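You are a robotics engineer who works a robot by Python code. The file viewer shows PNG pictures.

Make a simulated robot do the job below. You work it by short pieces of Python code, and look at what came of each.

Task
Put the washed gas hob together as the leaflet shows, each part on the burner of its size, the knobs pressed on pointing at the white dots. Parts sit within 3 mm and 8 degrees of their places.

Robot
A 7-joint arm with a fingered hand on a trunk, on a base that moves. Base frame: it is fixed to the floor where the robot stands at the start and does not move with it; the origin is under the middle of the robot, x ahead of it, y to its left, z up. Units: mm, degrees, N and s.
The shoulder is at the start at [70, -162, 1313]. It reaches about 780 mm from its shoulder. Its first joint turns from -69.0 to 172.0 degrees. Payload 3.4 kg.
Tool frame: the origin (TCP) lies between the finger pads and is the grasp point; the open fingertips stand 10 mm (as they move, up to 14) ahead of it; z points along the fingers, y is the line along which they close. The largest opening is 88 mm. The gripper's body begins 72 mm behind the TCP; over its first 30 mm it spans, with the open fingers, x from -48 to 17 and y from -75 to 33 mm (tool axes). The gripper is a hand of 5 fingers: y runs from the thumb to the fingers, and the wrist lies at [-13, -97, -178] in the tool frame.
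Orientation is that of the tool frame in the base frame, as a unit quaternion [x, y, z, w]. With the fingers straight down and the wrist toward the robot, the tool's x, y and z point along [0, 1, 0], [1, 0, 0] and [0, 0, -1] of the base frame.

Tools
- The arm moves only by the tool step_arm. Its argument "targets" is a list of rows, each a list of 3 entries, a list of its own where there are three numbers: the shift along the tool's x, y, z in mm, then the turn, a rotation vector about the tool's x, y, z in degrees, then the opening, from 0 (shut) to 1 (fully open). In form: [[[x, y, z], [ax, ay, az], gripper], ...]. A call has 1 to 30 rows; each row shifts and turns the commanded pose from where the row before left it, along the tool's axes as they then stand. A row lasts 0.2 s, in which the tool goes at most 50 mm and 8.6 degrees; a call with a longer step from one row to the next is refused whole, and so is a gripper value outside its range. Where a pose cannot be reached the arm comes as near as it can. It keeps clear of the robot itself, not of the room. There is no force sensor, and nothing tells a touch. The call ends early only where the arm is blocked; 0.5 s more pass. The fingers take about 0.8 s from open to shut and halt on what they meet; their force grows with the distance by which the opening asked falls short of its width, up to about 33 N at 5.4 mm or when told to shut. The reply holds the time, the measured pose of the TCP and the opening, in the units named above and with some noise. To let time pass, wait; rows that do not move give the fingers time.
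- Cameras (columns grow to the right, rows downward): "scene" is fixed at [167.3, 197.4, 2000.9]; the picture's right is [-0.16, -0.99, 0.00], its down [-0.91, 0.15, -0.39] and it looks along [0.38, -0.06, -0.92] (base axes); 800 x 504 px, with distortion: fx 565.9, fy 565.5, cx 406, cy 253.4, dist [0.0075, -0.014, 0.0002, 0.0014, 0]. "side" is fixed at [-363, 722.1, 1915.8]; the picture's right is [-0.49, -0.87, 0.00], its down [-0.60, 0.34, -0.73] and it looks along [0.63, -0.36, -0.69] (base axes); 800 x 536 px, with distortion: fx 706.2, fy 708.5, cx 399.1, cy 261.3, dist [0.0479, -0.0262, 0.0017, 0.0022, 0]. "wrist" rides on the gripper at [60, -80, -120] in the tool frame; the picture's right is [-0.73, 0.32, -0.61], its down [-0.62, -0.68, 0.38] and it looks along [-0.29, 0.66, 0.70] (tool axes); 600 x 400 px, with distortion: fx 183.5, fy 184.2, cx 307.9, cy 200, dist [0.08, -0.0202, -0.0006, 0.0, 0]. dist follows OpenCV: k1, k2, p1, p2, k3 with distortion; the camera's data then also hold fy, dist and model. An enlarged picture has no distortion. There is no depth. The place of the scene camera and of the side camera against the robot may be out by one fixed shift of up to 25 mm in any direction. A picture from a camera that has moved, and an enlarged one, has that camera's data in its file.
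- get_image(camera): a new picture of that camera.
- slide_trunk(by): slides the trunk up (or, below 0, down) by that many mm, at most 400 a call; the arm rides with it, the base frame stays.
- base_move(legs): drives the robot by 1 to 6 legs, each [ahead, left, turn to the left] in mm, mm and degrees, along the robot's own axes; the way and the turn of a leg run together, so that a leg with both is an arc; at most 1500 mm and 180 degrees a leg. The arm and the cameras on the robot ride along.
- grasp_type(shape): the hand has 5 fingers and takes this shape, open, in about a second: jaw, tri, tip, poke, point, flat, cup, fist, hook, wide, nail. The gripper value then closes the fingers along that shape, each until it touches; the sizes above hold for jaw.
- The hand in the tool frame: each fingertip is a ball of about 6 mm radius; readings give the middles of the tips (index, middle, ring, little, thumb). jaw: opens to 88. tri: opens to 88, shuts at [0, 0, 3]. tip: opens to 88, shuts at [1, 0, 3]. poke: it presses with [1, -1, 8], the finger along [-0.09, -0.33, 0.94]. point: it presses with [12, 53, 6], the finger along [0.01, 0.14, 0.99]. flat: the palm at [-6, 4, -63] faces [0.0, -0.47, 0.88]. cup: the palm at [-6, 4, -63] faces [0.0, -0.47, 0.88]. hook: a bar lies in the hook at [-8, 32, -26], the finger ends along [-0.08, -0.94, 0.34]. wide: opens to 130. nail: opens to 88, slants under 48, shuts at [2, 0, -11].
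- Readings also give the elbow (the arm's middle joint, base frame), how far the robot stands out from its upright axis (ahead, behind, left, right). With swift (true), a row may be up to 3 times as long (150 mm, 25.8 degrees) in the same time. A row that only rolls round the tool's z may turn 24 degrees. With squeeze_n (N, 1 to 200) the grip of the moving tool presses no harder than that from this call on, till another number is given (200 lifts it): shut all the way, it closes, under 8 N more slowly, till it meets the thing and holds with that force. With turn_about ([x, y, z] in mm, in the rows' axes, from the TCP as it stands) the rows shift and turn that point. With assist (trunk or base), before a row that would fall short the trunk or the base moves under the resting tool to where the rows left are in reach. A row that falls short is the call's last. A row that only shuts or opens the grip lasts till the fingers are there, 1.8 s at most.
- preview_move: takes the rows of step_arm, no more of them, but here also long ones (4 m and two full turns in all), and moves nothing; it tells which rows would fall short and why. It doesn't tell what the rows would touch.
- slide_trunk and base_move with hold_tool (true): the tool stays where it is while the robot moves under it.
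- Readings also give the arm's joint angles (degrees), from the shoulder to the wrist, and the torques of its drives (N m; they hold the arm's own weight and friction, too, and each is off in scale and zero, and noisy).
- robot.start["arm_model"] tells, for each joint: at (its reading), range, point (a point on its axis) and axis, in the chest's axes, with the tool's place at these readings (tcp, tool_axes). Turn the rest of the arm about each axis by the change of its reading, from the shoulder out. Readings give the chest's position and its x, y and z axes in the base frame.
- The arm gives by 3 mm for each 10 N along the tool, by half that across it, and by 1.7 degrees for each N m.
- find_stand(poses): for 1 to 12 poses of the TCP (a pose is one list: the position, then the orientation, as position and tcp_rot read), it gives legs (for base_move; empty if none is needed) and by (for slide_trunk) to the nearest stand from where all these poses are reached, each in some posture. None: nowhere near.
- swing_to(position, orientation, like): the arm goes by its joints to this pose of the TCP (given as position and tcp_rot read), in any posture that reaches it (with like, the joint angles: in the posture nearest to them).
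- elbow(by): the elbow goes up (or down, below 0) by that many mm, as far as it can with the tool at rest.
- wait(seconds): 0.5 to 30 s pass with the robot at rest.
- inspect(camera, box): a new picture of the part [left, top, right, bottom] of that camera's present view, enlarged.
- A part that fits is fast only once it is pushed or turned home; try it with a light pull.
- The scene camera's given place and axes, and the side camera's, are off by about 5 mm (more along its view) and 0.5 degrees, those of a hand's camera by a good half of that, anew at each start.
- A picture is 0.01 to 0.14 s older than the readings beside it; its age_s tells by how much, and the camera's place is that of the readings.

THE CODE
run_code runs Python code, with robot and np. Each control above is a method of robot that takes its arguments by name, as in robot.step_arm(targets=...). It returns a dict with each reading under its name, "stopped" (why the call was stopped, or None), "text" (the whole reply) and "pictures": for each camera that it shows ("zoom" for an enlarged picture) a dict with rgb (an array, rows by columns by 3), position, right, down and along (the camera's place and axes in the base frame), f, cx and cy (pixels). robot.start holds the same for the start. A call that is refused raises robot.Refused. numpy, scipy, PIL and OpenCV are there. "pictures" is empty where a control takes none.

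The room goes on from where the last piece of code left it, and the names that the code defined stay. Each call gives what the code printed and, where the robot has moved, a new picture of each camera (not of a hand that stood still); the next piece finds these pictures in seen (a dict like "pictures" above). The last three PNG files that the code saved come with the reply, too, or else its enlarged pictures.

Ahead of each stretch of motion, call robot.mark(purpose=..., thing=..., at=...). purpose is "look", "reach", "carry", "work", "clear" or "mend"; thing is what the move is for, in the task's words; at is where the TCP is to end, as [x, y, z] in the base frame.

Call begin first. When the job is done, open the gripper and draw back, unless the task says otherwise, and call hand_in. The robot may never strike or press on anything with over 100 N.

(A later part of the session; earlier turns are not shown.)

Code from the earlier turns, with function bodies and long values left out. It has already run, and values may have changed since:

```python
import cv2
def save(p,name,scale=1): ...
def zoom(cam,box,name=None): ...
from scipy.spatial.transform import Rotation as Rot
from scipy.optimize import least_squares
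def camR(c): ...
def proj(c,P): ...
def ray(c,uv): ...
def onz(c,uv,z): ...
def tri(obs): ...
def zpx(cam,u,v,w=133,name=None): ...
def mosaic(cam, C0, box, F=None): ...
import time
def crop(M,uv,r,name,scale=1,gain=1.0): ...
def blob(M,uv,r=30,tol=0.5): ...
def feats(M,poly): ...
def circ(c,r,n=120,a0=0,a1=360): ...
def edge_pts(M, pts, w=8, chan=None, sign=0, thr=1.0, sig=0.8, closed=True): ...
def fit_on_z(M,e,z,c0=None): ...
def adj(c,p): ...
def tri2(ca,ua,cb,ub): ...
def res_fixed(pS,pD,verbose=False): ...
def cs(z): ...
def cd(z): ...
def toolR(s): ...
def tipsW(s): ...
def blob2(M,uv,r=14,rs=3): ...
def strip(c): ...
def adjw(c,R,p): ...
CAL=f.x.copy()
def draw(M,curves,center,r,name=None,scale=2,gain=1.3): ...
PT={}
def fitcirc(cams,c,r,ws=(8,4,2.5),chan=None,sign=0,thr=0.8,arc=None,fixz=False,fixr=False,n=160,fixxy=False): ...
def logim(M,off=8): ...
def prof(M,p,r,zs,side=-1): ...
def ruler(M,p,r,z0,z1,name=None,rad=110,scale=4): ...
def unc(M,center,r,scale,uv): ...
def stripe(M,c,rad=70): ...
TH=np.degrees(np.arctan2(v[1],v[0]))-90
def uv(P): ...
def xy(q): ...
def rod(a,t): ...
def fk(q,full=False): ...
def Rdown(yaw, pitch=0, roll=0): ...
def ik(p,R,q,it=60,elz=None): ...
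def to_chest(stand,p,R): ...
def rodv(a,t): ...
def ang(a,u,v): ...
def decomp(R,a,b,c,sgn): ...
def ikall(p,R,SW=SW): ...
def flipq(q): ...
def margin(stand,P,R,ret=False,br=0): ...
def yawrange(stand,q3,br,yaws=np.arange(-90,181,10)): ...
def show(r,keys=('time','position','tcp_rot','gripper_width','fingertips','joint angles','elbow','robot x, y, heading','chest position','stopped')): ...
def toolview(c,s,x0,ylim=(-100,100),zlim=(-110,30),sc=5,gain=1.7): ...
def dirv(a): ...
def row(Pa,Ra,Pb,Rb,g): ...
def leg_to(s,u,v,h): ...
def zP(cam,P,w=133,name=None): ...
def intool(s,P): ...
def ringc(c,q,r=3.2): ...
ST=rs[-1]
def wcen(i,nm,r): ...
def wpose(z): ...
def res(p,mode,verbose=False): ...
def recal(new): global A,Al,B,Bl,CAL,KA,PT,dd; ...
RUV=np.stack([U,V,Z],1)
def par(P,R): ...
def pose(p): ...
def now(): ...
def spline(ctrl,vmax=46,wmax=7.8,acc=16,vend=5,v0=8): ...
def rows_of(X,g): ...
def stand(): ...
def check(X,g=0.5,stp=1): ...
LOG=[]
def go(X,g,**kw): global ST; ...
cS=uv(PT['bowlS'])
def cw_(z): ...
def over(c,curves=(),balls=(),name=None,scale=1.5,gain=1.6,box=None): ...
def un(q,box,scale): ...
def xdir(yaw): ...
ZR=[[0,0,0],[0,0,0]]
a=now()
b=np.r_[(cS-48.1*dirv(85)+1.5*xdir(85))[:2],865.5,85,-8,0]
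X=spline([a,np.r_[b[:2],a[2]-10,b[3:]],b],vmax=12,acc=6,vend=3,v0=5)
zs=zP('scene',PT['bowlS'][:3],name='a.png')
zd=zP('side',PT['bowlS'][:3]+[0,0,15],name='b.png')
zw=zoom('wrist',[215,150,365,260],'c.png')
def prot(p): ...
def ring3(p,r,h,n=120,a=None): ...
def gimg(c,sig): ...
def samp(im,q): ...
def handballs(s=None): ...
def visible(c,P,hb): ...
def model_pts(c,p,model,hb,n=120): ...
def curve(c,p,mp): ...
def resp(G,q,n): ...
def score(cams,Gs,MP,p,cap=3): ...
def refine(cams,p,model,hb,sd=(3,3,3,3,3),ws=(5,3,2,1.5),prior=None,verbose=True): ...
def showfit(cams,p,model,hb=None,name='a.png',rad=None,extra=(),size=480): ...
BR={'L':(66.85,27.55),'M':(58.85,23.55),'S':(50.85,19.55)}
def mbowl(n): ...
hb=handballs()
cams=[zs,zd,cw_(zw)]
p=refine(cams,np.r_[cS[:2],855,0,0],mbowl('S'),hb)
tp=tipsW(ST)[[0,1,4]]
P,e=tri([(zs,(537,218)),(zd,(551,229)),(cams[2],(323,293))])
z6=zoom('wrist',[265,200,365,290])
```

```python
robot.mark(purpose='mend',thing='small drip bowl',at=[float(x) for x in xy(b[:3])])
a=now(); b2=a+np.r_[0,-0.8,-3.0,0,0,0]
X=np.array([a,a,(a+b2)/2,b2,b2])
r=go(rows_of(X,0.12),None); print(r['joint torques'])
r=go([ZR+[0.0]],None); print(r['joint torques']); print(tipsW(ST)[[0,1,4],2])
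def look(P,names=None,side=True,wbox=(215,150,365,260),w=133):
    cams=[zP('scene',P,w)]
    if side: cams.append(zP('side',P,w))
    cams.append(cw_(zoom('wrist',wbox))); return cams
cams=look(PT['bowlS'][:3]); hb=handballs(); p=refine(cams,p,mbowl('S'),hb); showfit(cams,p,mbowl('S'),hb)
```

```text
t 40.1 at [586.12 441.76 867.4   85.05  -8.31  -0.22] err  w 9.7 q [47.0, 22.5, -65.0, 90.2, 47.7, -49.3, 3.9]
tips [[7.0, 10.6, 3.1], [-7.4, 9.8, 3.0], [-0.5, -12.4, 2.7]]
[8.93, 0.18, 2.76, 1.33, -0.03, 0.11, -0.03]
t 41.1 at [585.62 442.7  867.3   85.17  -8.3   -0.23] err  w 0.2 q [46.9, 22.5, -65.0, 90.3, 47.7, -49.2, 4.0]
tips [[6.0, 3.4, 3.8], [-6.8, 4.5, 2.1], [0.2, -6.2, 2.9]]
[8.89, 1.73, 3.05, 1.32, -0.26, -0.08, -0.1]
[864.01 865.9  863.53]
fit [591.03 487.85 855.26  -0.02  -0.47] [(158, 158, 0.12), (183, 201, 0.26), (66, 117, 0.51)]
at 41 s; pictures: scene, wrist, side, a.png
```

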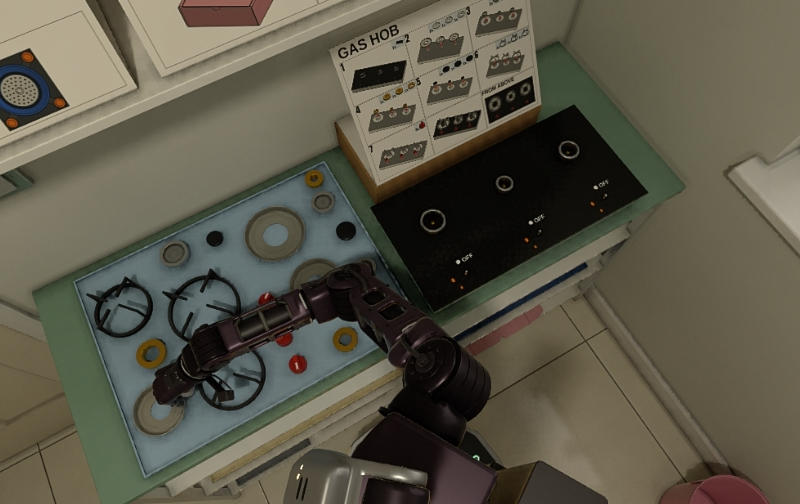

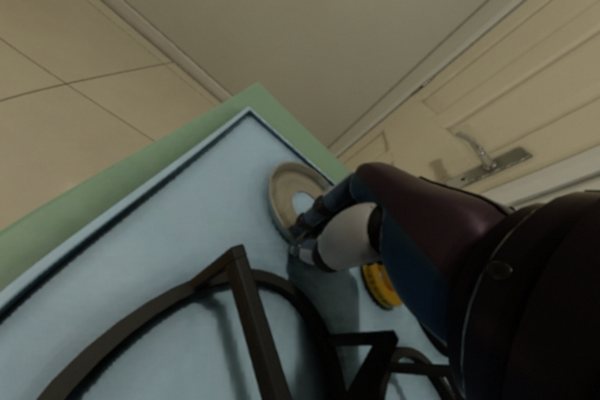

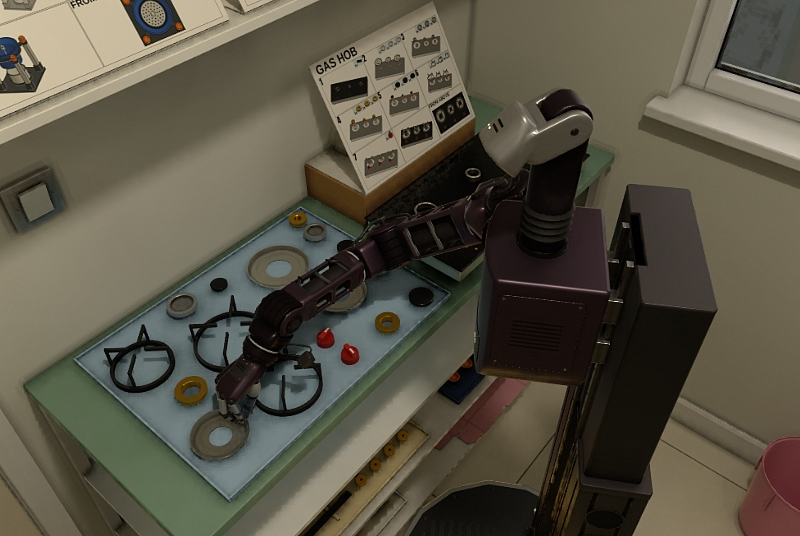

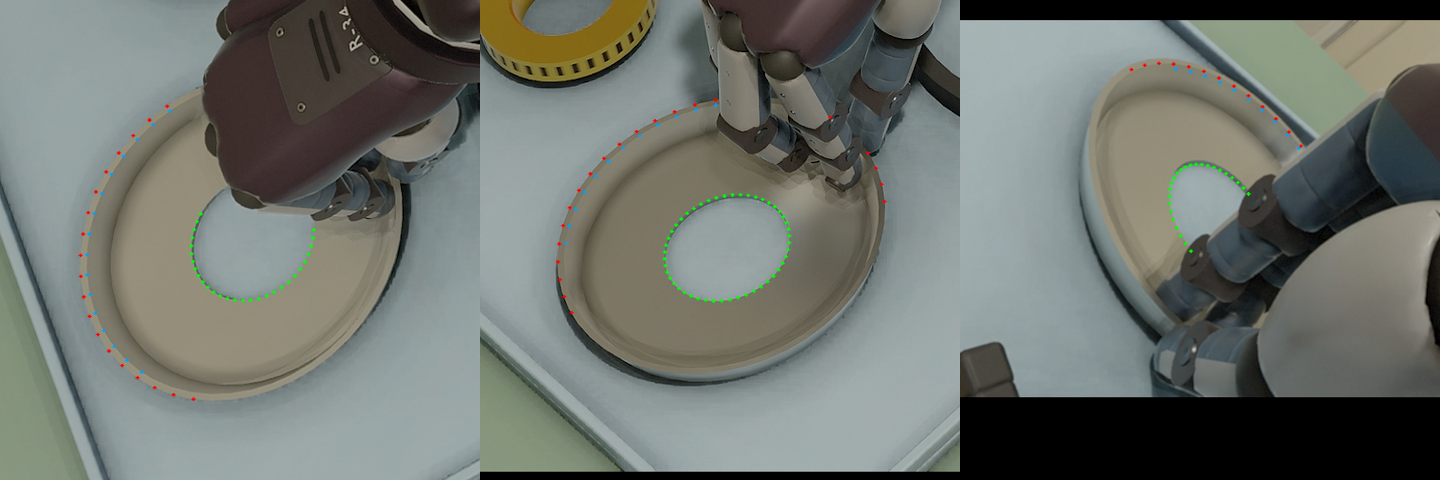

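```python
robot.mark(purpose='carry',thing='small drip bowl',at=[float(x) for x in xy([605,-360,922])])
a=now(); rel0=(intool(ST,xy(p[:3])),toolR(ST).T@prot(p))
b=a+np.r_[0,0,85,0,-12,0]
X=spline([a,a+np.r_[0,0,15,0,0,0],a+np.r_[0,0,45,0,-8,0],b],vmax=22,acc=8,v0=4); check(X,0)
r=go(X,0)
cams=look(np.array(ST['position'])+toolR(ST)@[0,45,10],wbox=(215,140,395,290)); hb=handballs()
for c,n in zip(cams,'abc'): save(c,n+'.png')
```

```text
rows 6 margins [44, 45, 47, 46, 43, 41, 40]
every row is in reach
t 42.8 at [585.55 441.66 948.9   84.75 -20.     0.09] err [-0.07 -1.04 -3.4  -0.42  0.3   0.31] w 0.2 q [46.7, 27.9, -58.6, 103.3, 47.1, -47.4, 8.3]
tips [[7.1, 5.9, 2.9], [-6.6, 4.6, 3.6], [-0.1, -4.1, 2.1]]
at 43 s; pictures: scene, wrist, side, a.png, b.png, c.png
```

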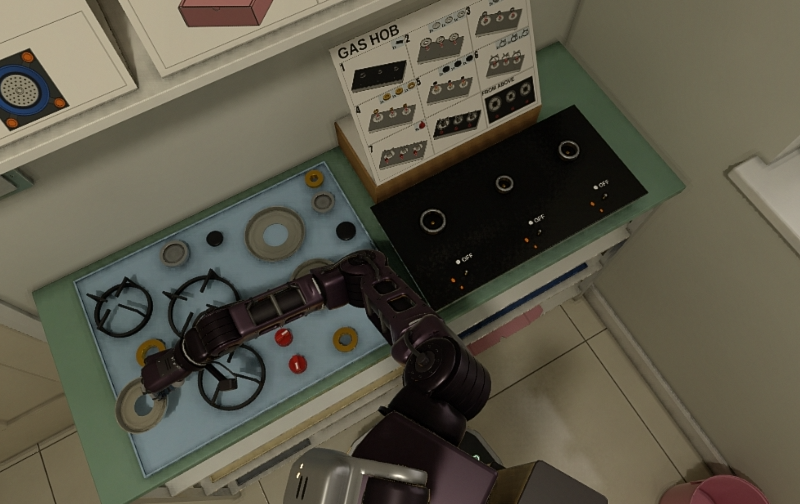

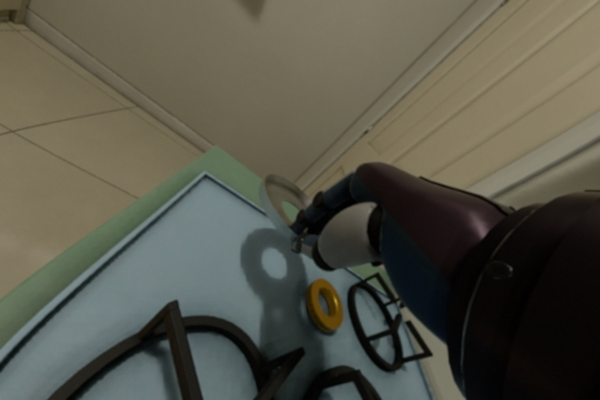

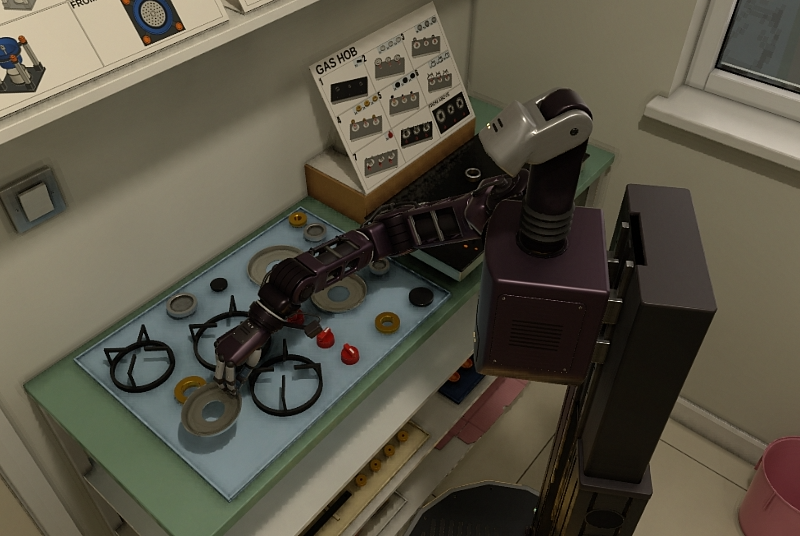

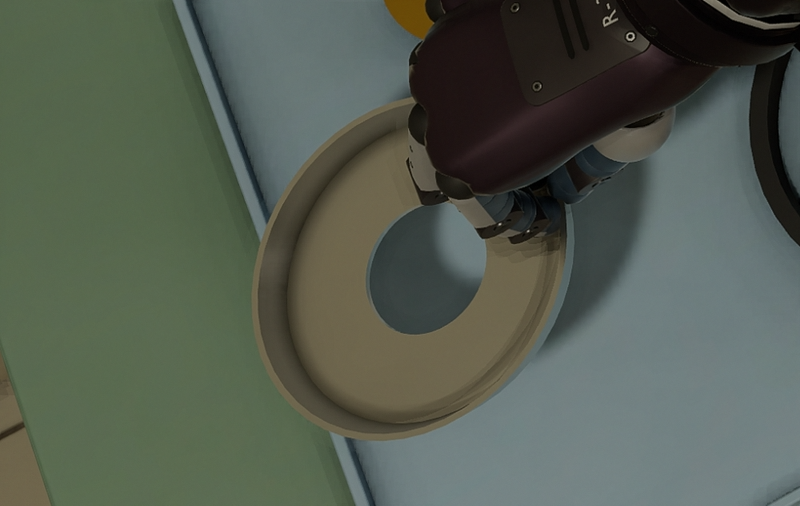

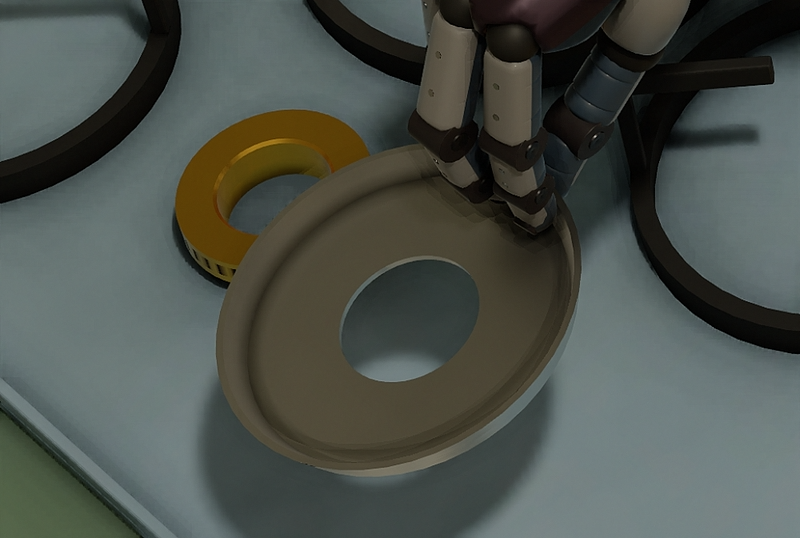

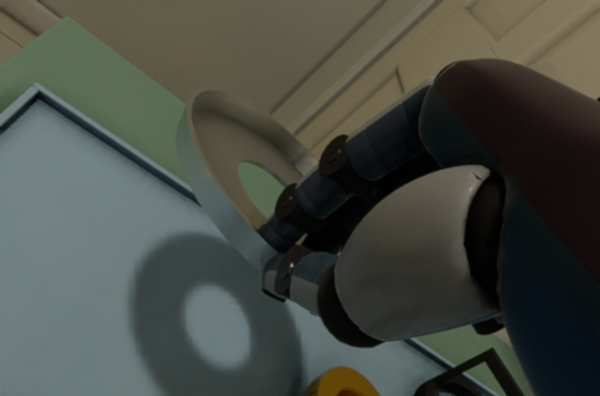

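```python
from scipy.optimize import minimize
def pfrom(P,R):
    n=RUV.T@R[:,2]; ax=np.cross([0,0,1],n); s=np.linalg.norm(ax); rv=ax/s*np.degrees(np.arcsin(s)) if s>1e-9 else np.zeros(3); return np.r_[uv(P),rv[:2]]
def predict(rel,s=None):
    s=s or ST; R=toolR(s); return pfrom(np.array(s['position'])+R@rel[0],R@rel[1])
def getrel(p): return (intool(ST,xy(p[:3])),toolR(ST).T@prot(p))
def coarse(cams,cands,model,hb,sigs=(4,2),top=3,step=(1.5,1.5,1.5,1.5,1.5)):
    MP=[model_pts(c,cands[len(cands)//2],model,hb,48) for c in cams]; out=[]
    GG=[[gimg(c,s) for c in cams] for s in sigs]
    sc=[score(cams,GG[0],MP,p,cap=10/sigs[0]) for p in cands]
    for i in np.argsort(sc)[::-1][:top]:
        p=np.array(cands[i],float); MPi=[model_pts(c,p,model,hb,48) for c in cams]
        for s,Gs in zip(sigs,GG):
            f=minimize(lambda x:-score(cams,Gs,MPi,x,cap=10/s),p,method='Nelder-Mead',options=dict(initial_simplex=np.vstack([p,p+np.diag(step)*s/4]),maxfev=250,xatol=0.1,fatol=0.2)); p=f.x
        out.append((f.fun/sum(len(x[2]) for mp in MPi for x in mp),p))
    out.sort(key=lambda x:x[0]); return out[0][1]
def bowlc(rel,angs=np.arange(-24,25,3)):
    return [predict((rod([1,0,0],np.radians(t))@(rel[0]-[0,0,3])+[0,0,3],rod([1,0,0],np.radians(t))@rel[1])) for t in angs]
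t0=time.time(); p=coarse(cams,bowlc(rel0),mbowl('S'),hb); print(p,time.time()-t0)
p=refine(cams,p,mbowl('S'),hb); showfit(cams,p,mbowl('S'),hb)
rel=getrel(p); print(rel0[0],rel0[1][:,2],rel[0],rel[1][:,2])
```

```text
[589.23 488.05 931.85  -8.84   0.73] 2.800886631011963
fit [589.21 488.16 931.8   -8.1    2.28] [(168, 191, 0.26), (186, 210, 0.31), (66, 125, 0.49)]
[-1.52 43.23 18.49] [ 0.    0.14 -0.99] [ 0.56 37.99 32.02] [-0.03  0.47 -0.88]
at 43 s; pictures: a.png
```

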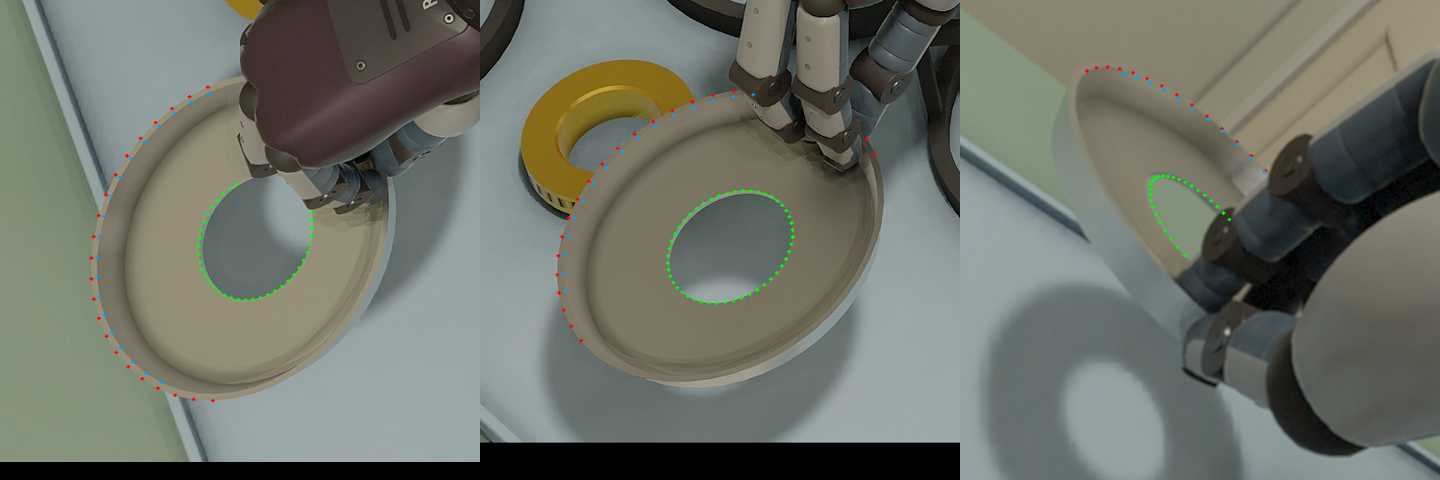

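```python
def tool_for(rel,c,yaw):
    n=rel[1][:,2]
    f=least_squares(lambda x:(Rdown(TH+yaw,*x)@n)[:2],[0,0]); R=Rdown(TH+yaw,*f.x)
    return np.r_[uv(xy(c)-R@rel[0]),yaw,f.x]
BU={n:uv(PT['burn'+n]) for n in 'LMS'}
a=now(); b=tool_for(rel,[*BU['S'][:2],931],15); print(a,b)
def W(u,v,z,yaw,ref): return np.r_[u,v,z,yaw,ref[4],ref[5]]
X=spline([a,W(600,380,975,85,b),W(660,130,975,75,b),W(660,-130,975,50,b),W(b[0],b[1]+15,975,17,b),b]); check(X,0)
```

```text
[585.55 441.66 948.9   84.75 -20.     0.09] [ 604.4  -358.64  941.22   15.    -28.27   -1.64]
rows 21 margins [40, 37, 32, 27, 23, 21, 19, 19, 20, 22, 24, 23, 22, 20, 20, 19, 17, 16, 17, 18, 19, 19]
every row is in reach
at 43 s; pictures: scene, wrist, side
```

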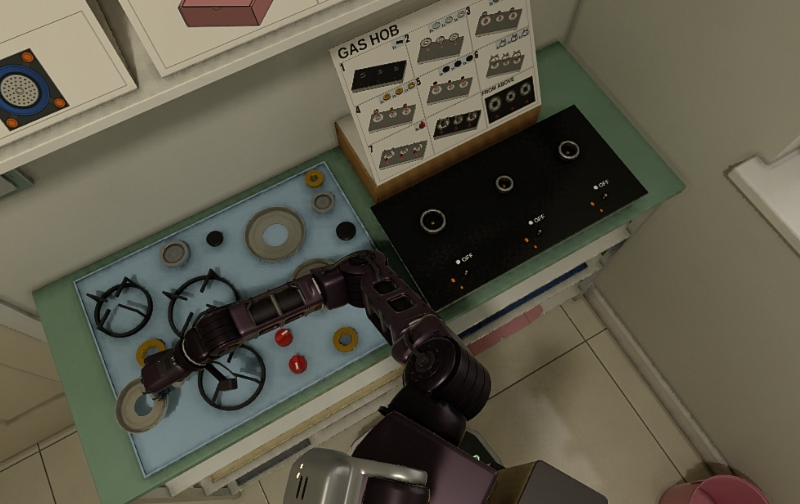

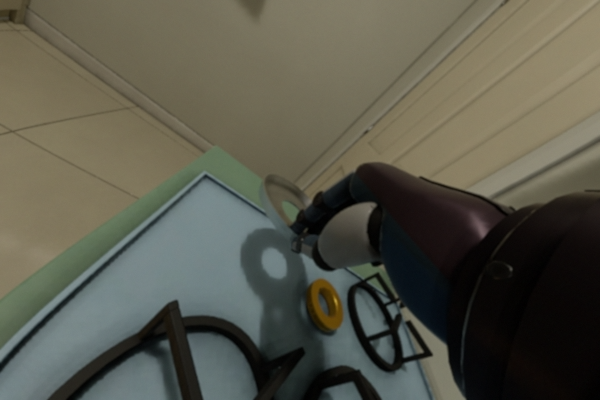

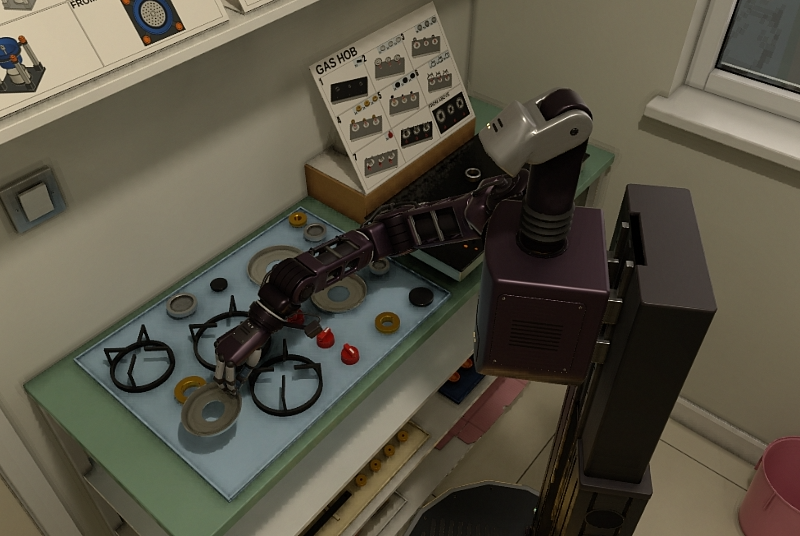

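```python
r=go(X,0); print(uv(r['elbow']),r['chest position'])
cams=look(xy([*BU['S'][:2],935]),wbox=(215,140,365,260)); hb=handballs()
p=coarse(cams,bowlc(rel,np.arange(-9,10,3)),mbowl('S'),hb); p=refine(cams,p,mbowl('S'),hb); showfit(cams,p,mbowl('S'),hb,extra=[circ(PT['burnS']+[0,0,13.5],19,30)]); print(predict(rel),BU['S'])
```

```text
t 48.9 at [ 605.16 -358.83  940.2    15.02  -28.25   -1.28] err [ 0.76 -0.19 -1.02  0.02  0.02  0.36] w 0.2 q [-43.1, 30.9, 83.3, 76.7, 104.1, -63.8, -67.8]
tips [[7.0, 3.9, 3.2], [-6.6, 4.6, 3.6], [-0.5, -5.4, 1.9]]
[ 263.05 -216.83 1031.9 ] [116.5, 178.7, 1220.4]
fit [ 651.05 -348.08  927.1     0.46    1.05] [(153, 215, 0.34), (141, 208, 0.47), (70, 121, 0.41)]
[ 652.16 -346.38  929.96    0.3     0.1 ] [ 651.46 -346.4   907.66]
at 49 s; pictures: scene, wrist, side, a.png
```

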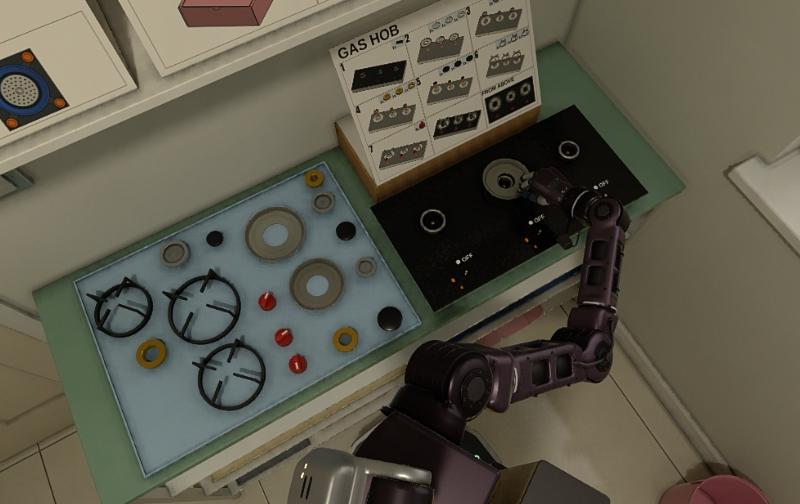

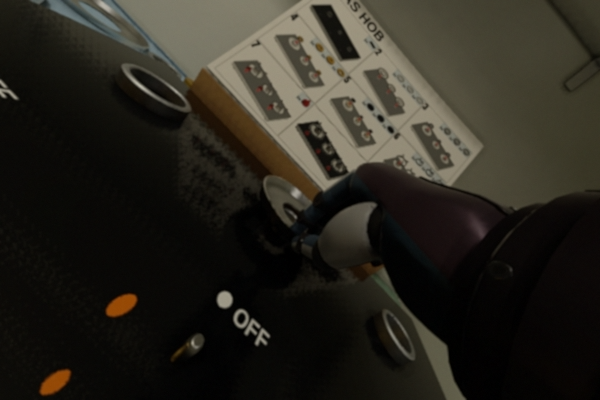

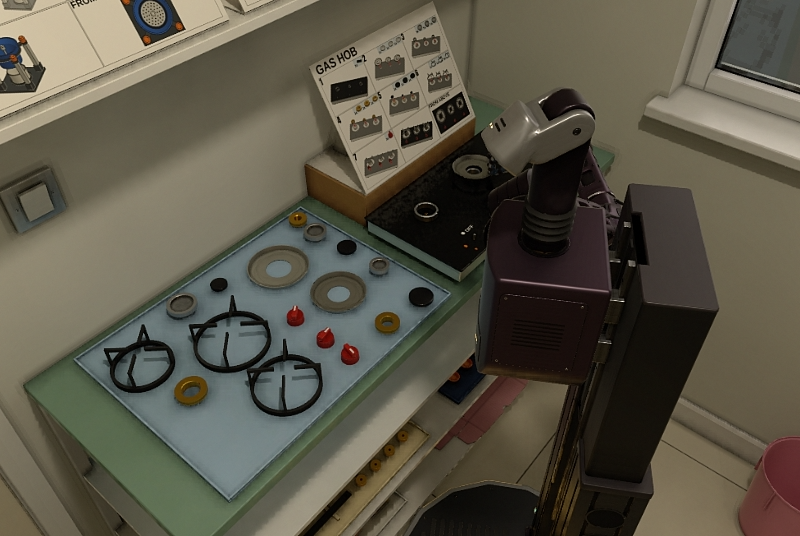

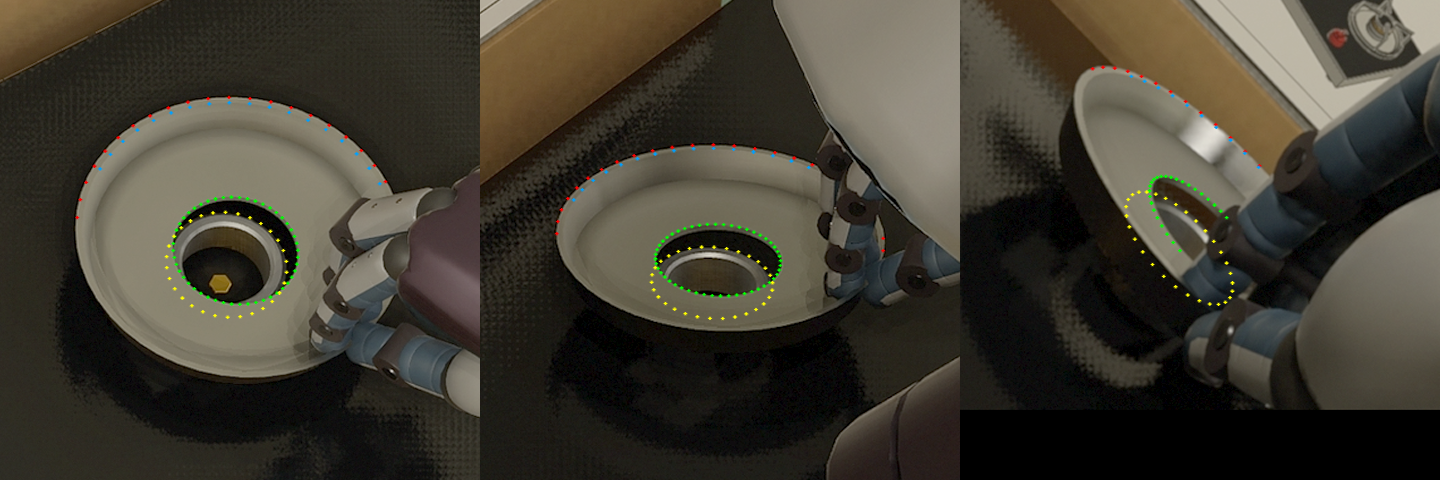

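```python
def lower(d,dz,g,first=3.0,vmax=6,**kw):
    a=now(); d=np.r_[d,np.zeros(6-len(d))]; m=a+d+np.r_[0,0,-first,0,0,0]; b=a+d+np.r_[0,0,-dz,0,0,0]
    n=max(1,int(np.ceil((dz-first)/vmax))); X=np.array([a,a+d*0.8+np.r_[0,0,-first*0.5,0,0,0],m]+[m+(b-m)*(i+1)/n for i in range(n)])
    return go(X,g,**kw)
rel=getrel(p)
r=lower([*(BU['S'][:2]-p[:2]),0],p[2]-910,0,first=2.5); print(r['joint torques'])
cams=look(xy([*BU['S'][:2],920]),wbox=(215,140,365,260)); hb=handballs()
p=coarse(cams,bowlc(rel,np.arange(-15,7,3)),mbowl('S'),hb); p=refine(cams,p,mbowl('S'),hb); showfit(cams,p,mbowl('S'),hb,extra=[circ(PT['burnS']+[0,0,13.5],19,30)]); print(predict(rel),BU['S'])
```

```text
t 50.3 at [ 605.19 -357.34  925.     15.02  -28.25   -1.28] err [-0.38 -0.19  1.9   0.    0.    0.  ] w 0.2 q [-41.3, 30.5, 82.0, 75.0, 103.7, -63.5, -70.1]
tips [[7.0, 3.9, 3.2], [-8.2, 4.8, 2.9], [-0.5, -5.4, 1.9]]
[-3.96, 8.62, 3.56, 2.74, 0.67, 0.34, 0.03]
fit [ 651.62 -345.16  913.25   -0.69    1.47] [(147, 218, 0.3), (100, 207, 0.53), (64, 127, 0.58)]
[ 651.08 -346.59  911.9     0.46    1.05] [ 651.46 -346.4   907.66]
at 50 s; pictures: scene, wrist, side, a.png
```

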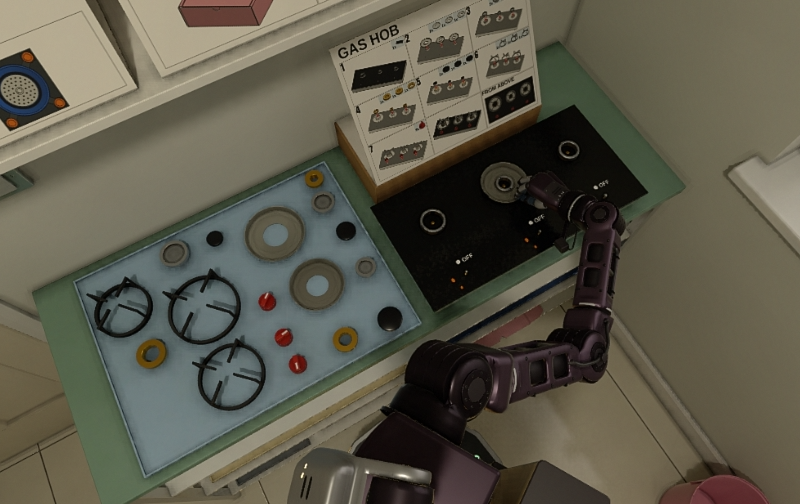

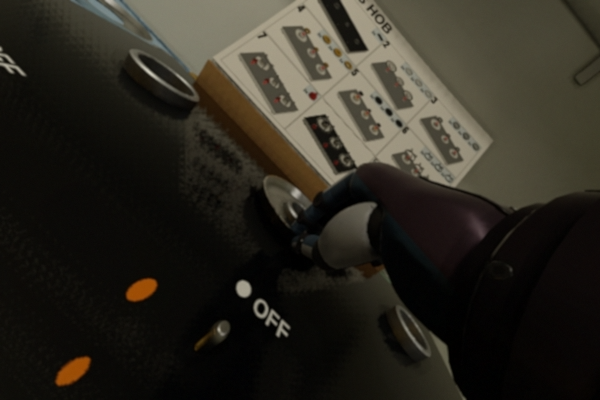

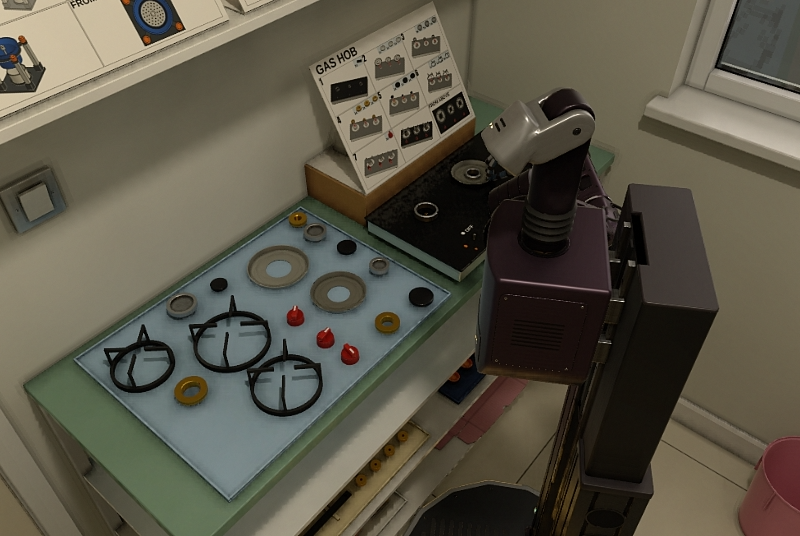

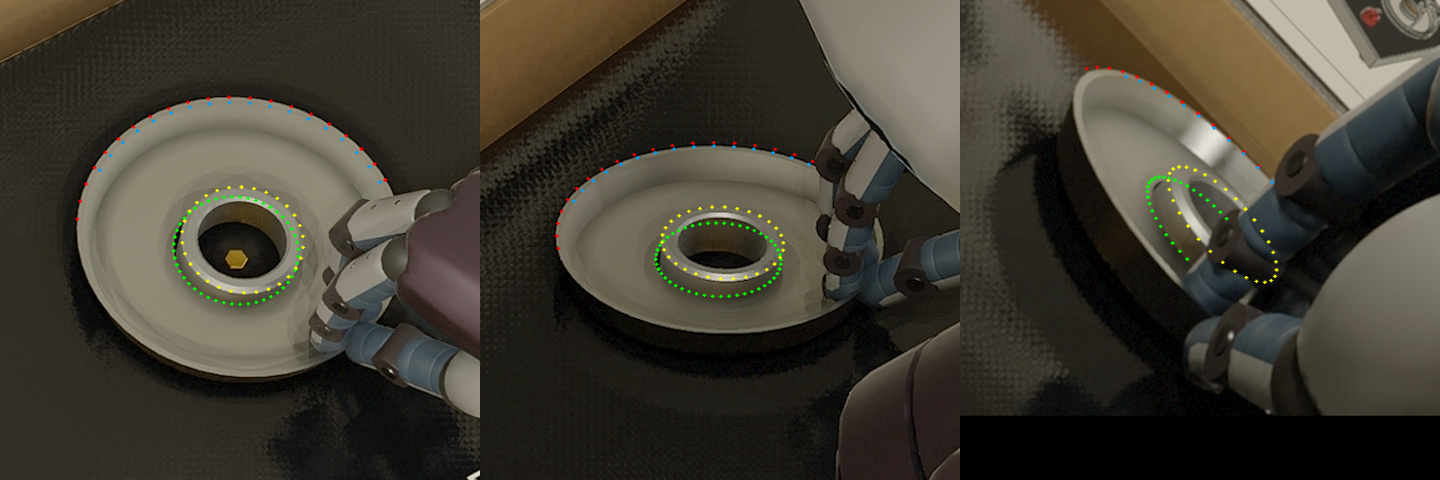

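```python
def fl(P): return [float(x) for x in P]
def mark(purpose,thing,p): robot.mark(purpose=purpose,thing=thing,at=fl(xy(p[:3])))
def dz(a,z): return a+np.r_[0,0,z,0,0,0]
def release_bowl(name,down):
    a=now(); mark('clear',name,dz(a,25))
    X=np.array([a,dz(a,-down),dz(a,-down),dz(a,-down),dz(a,-down+3),dz(a,8),dz(a,20)+np.r_[0,0,0,0,2,0],dz(a,28)+np.r_[0,0,0,0,4,0]])
    return go(X,[0,0.16,0.16,0.2,0.22,0.22,0.22])
r=release_bowl('small drip bowl',2.5)
cams=look(xy([*BU['S'][:2],920]),wbox=(215,140,365,260)); hb=handballs()
p=refine(cams[:2],np.r_[BU['S'],0,0],mbowl('S'),hb); showfit(cams,p,mbowl('S'),hb)
def rimgrasp(n,psi,z=865.8):
    c=uv(PT['bowl'+n]); return np.r_[(c-(BR[n][0]-3.5)*dirv(psi)+1.0*xdir(psi))[:2],z,psi,-8,0]
a=now(); b=rimgrasp('L',55)
X=spline([a,W(a[0]+15,a[1]+25,985,20,a),W(670,-120,990,40,(a+b)/2),W(b[0]-10,b[1]-15,965,55,b),dz(b,45),b],vend=3); check(X,0.22); print(b)
```

```text
t 52.7 at [ 606.65 -357.14  950.8    15.1   -24.4    -1.54] err [ 1.46  0.2  -2.2   0.07 -0.16 -0.26] w 18.3 q [-46.2, 32.1, 83.1, 80.2, 101.1, -63.1, -61.8]
tips [[7.2, 15.5, 3.7], [-8.2, 16.3, 2.5], [0.0, -16.9, 3.3]]
fit [ 652.73 -346.45  907.63   -0.45    0.08] [(137, 199, 0.41), (142, 220, 0.31)]
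rows 15 margins [18, 18, 17, 16, 16, 18, 20, 24, 26, 28, 36, 43, 46, 48, 45, 44]
every row is in reach
[784.15  83.57 865.8   55.    -8.     0.  ]
at 53 s; pictures: scene, wrist, side, a.png
```

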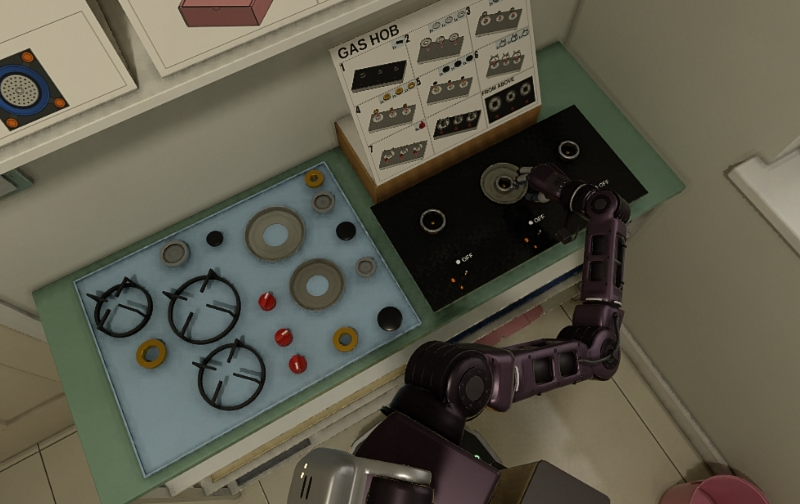

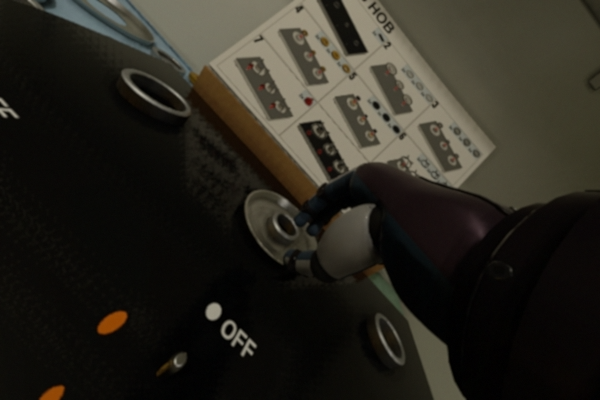

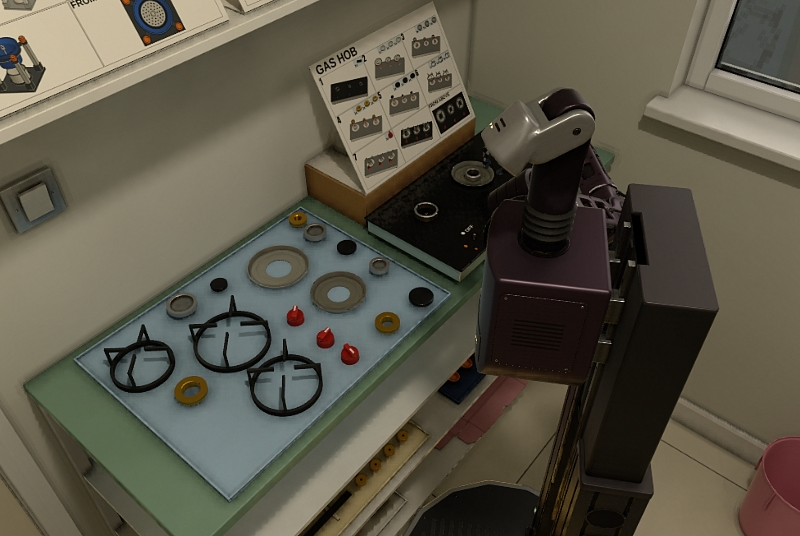

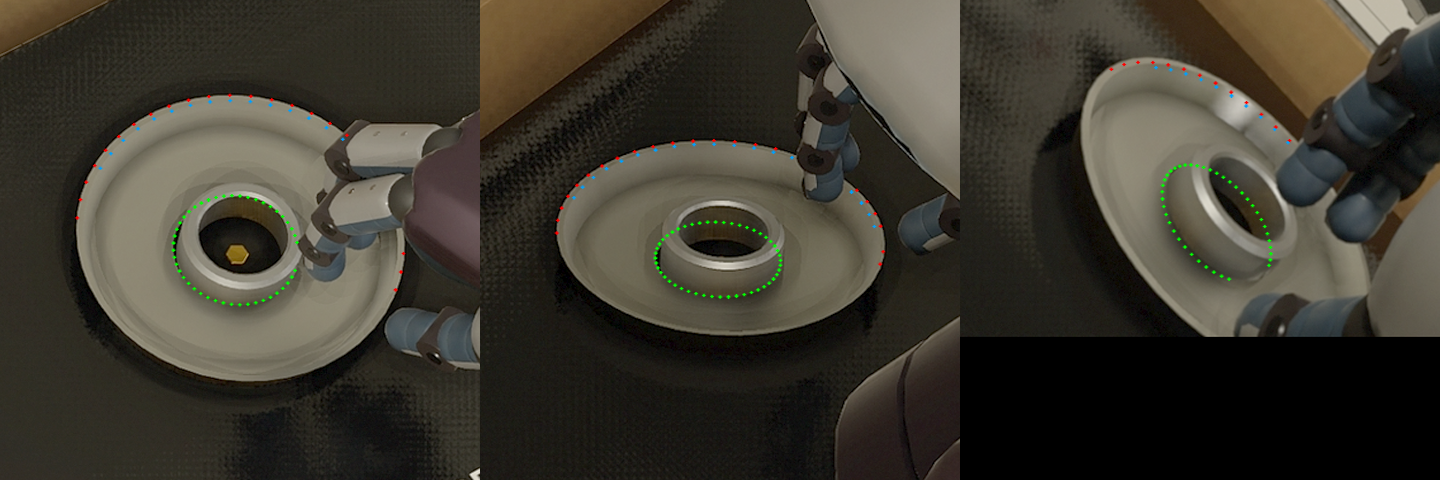

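```python
def gimg(c,sig,lin=False):
    a=c['rgb'].astype(np.float32); b=cv2.GaussianBlur(a,(0,0),sig)
    if lin:
        loc=cv2.GaussianBlur(a,(0,0),8)+14
        return [(cv2.Sobel(g,cv2.CV_32F,1,0,ksize=3)/8*60/l,cv2.Sobel(g,cv2.CV_32F,0,1,ksize=3)/8*60/l) for g,l in zip(cv2.split(b),cv2.split(loc))]
    return [(cv2.Sobel(g,cv2.CV_32F,1,0,ksize=3)/8,cv2.Sobel(g,cv2.CV_32F,0,1,ksize=3)/8) for g in cv2.split(cv2.GaussianBlur(60*np.log(a+14),(0,0),sig))]
def refine(cams,p,model,hb,sd=(3,3,3,3,3),ws=(5,3,2,1.5),prior=None,verbose=True,wsd=1.0,thr=1.5):
    p=np.r_[np.array(p,float),0,0,0]; p0=p.copy() if prior is None else np.r_[prior,0,0,0]; Gs=[gimg(c,0.9,True) for c in cams]; sd=np.r_[sd,[wsd]*3]
    sh=lambda c,x: x[:5]+np.r_[x[5:],0,0]*(c['position'][2]<1500)
    for w in ws:
        D=[]
        for c,G in zip(cams,Gs):
            mp=model_pts(c,sh(c,p),model,hb)
            if not sum(len(x[2]) for x in mp): continue
            q,n=curve(c,sh(c,p),mp); s=np.arange(-w,w+0.01,0.2); Q=q[:,None]+n[:,None]*s[None,:,None]; R_=resp(G,Q,np.broadcast_to(n[:,None],Q.shape))
            i=R_.argmax(1); ok=(R_.max(1)>thr)&(i>0)&(i<len(s)-1); D.append((c,mp,q+n*s[i][:,None],n,ok))
        def rr(x): return np.concatenate([np.sum((curve(c,sh(c,x),mp)[0]-e)*n,1)[ok] for c,mp,e,n,ok in D]+[np.repeat((x-p0)/sd*0.3,25)])
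        p=least_squares(rr,p,loss='cauchy',f_scale=0.6).x
    if verbose: print('fit',p[:5],'wrist off',p[5:],[(int(ok.sum()),len(ok),round(float(np.median(np.abs(np.sum((curve(c,sh(c,p),mp)[0]-e)*n,1)[ok]))),2) if ok.sum() else None) for c,mp,e,n,ok in D])
    return p[:5]
def mbowl(n,hole=True): return [(BR[n][0],11,-1,1),(BR[n][0]-2,11,0.2,1),(BR[n][0]-2,11,-1,-0.6)]+[(BR[n][1],2,-1,1 if hole else -0.2)]
p=refine(cams,np.r_[BU['S'],0,0],mbowl('S',False),hb)
mark('reach','large drip bowl',b)
r=go(rows_of(X,0.2)+[ZR+[0.2],ZR+[0.0]],None); print(b,r['joint torques'])
cams=look(PT['bowlL'][:3],wbox=(200,130,365,260)); hb=handballs()
p=refine(cams,np.r_[uv(PT['bowlL'])[:2],855,0,0],mbowl('L'),hb); showfit(cams,p,mbowl('L'),hb); rel0=getrel(p); print(rel0[0])
```

```text
fit [ 652.5  -346.1   907.95   -0.09   -0.31] wrist off [-1.26  0.57  0.81] [(175, 223, 0.34), (185, 238, 0.31), (72, 156, 0.52)]
t 57.9 at [786.14  82.82 867.    54.73  -8.1   -0.  ] err  w 0.0 q [14.5, 59.2, -20.6, 86.7, 77.6, -42.5, -24.7]
tips [[6.6, 4.0, 3.0], [-7.2, 5.8, 2.2], [0.7, -4.2, 2.3]]
[784.15  83.57 865.8   55.    -8.     0.  ] [6.09, 9.81, 3.98, 1.68, -0.03, 0.05, 0.07]
fit [821.15 134.99 854.89  -0.06  -0.09] wrist off [-0.08  0.21  0.4 ] [(251, 271, 0.3), (290, 296, 0.28), (163, 188, 0.29)]
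[ 1.55 60.47 20.83]
at 58 s; pictures: scene, wrist, side, a.png
```

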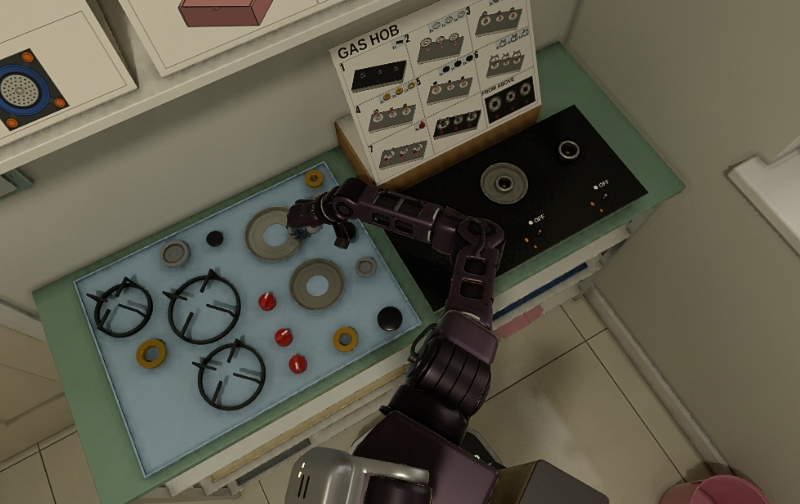

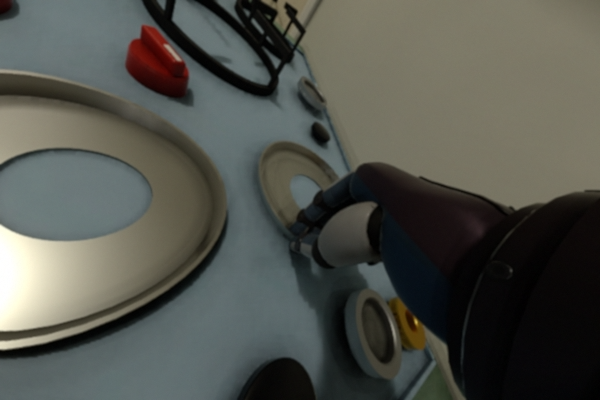

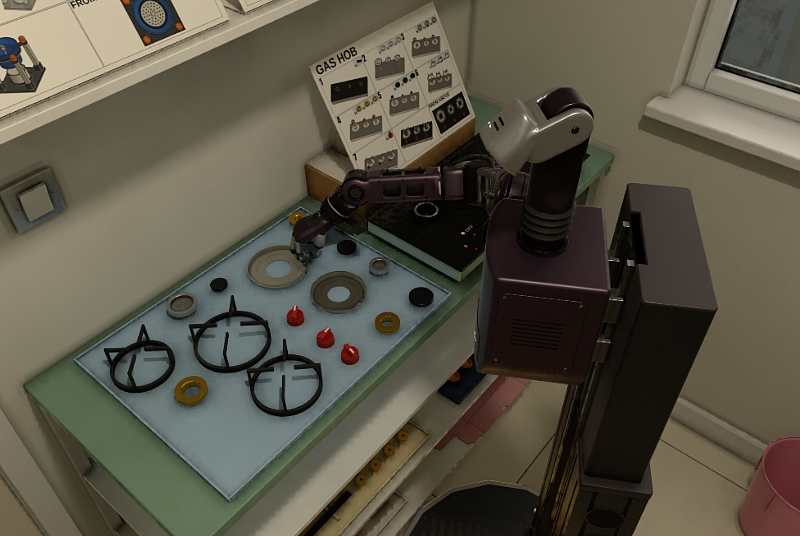

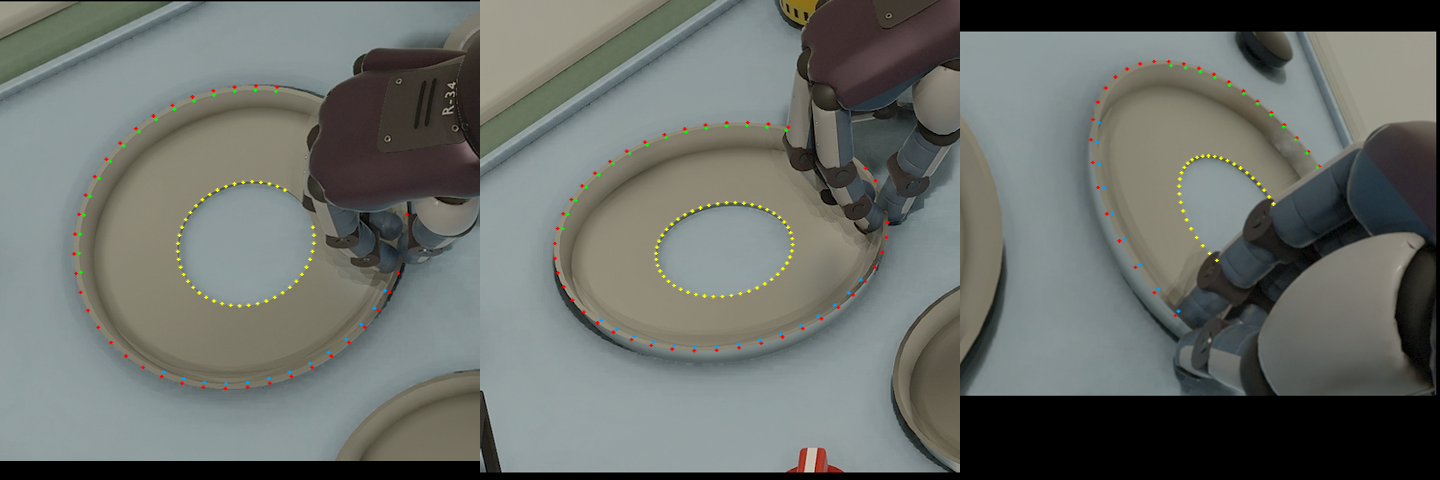

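```python
a=now(); mark('carry','large drip bowl',[607,-210,922])
b=np.r_[a[0]-12,a[1]-6,950,a[3],-28,0]
X=spline([a,a+np.r_[0,0,14,0,-5,0],a+np.r_[0,0,45,0,-18,0],b],vmax=22,acc=8,v0=4); check(X,0)
r=go(X,0)
cams=look(np.array(ST['position'])+toolR(ST)@[0,50,30],wbox=(200,130,365,260)); hb=handballs()
p=coarse(cams,bowlc(rel0,np.arange(9,46,3)),mbowl('L'),hb); p=refine(cams,p,mbowl('L'),hb); showfit(cams,p,mbowl('L'),hb); rel=getrel(p); print(rel[0],rel[1][:,2])
```

```text
rows 6 margins [44, 44, 44, 45, 47, 46, 45]
every row is in reach
t 60.4 at [773.12  77.47 948.6   54.49 -27.5    0.33] err [-1.02  0.65 -1.4  -0.24  0.5   0.33] w 0.0 q [-8.1, 65.2, 0.9, 99.6, 97.1, -26.9, -36.4]
tips [[6.9, 4.6, 3.2], [-6.5, 8.3, 4.1], [-1.1, -2.3, 1.6]]
fit [799.36 133.73 925.25 -11.16   6.04] wrist off [-0.55 -0.67  1.44] [(259, 304, 0.28), (289, 307, 0.28), (163, 212, 0.35)]
[11.04 43.36 48.96] [ 0.03  0.64 -0.76]
at 60 s; pictures: scene, wrist, side, a.png
```

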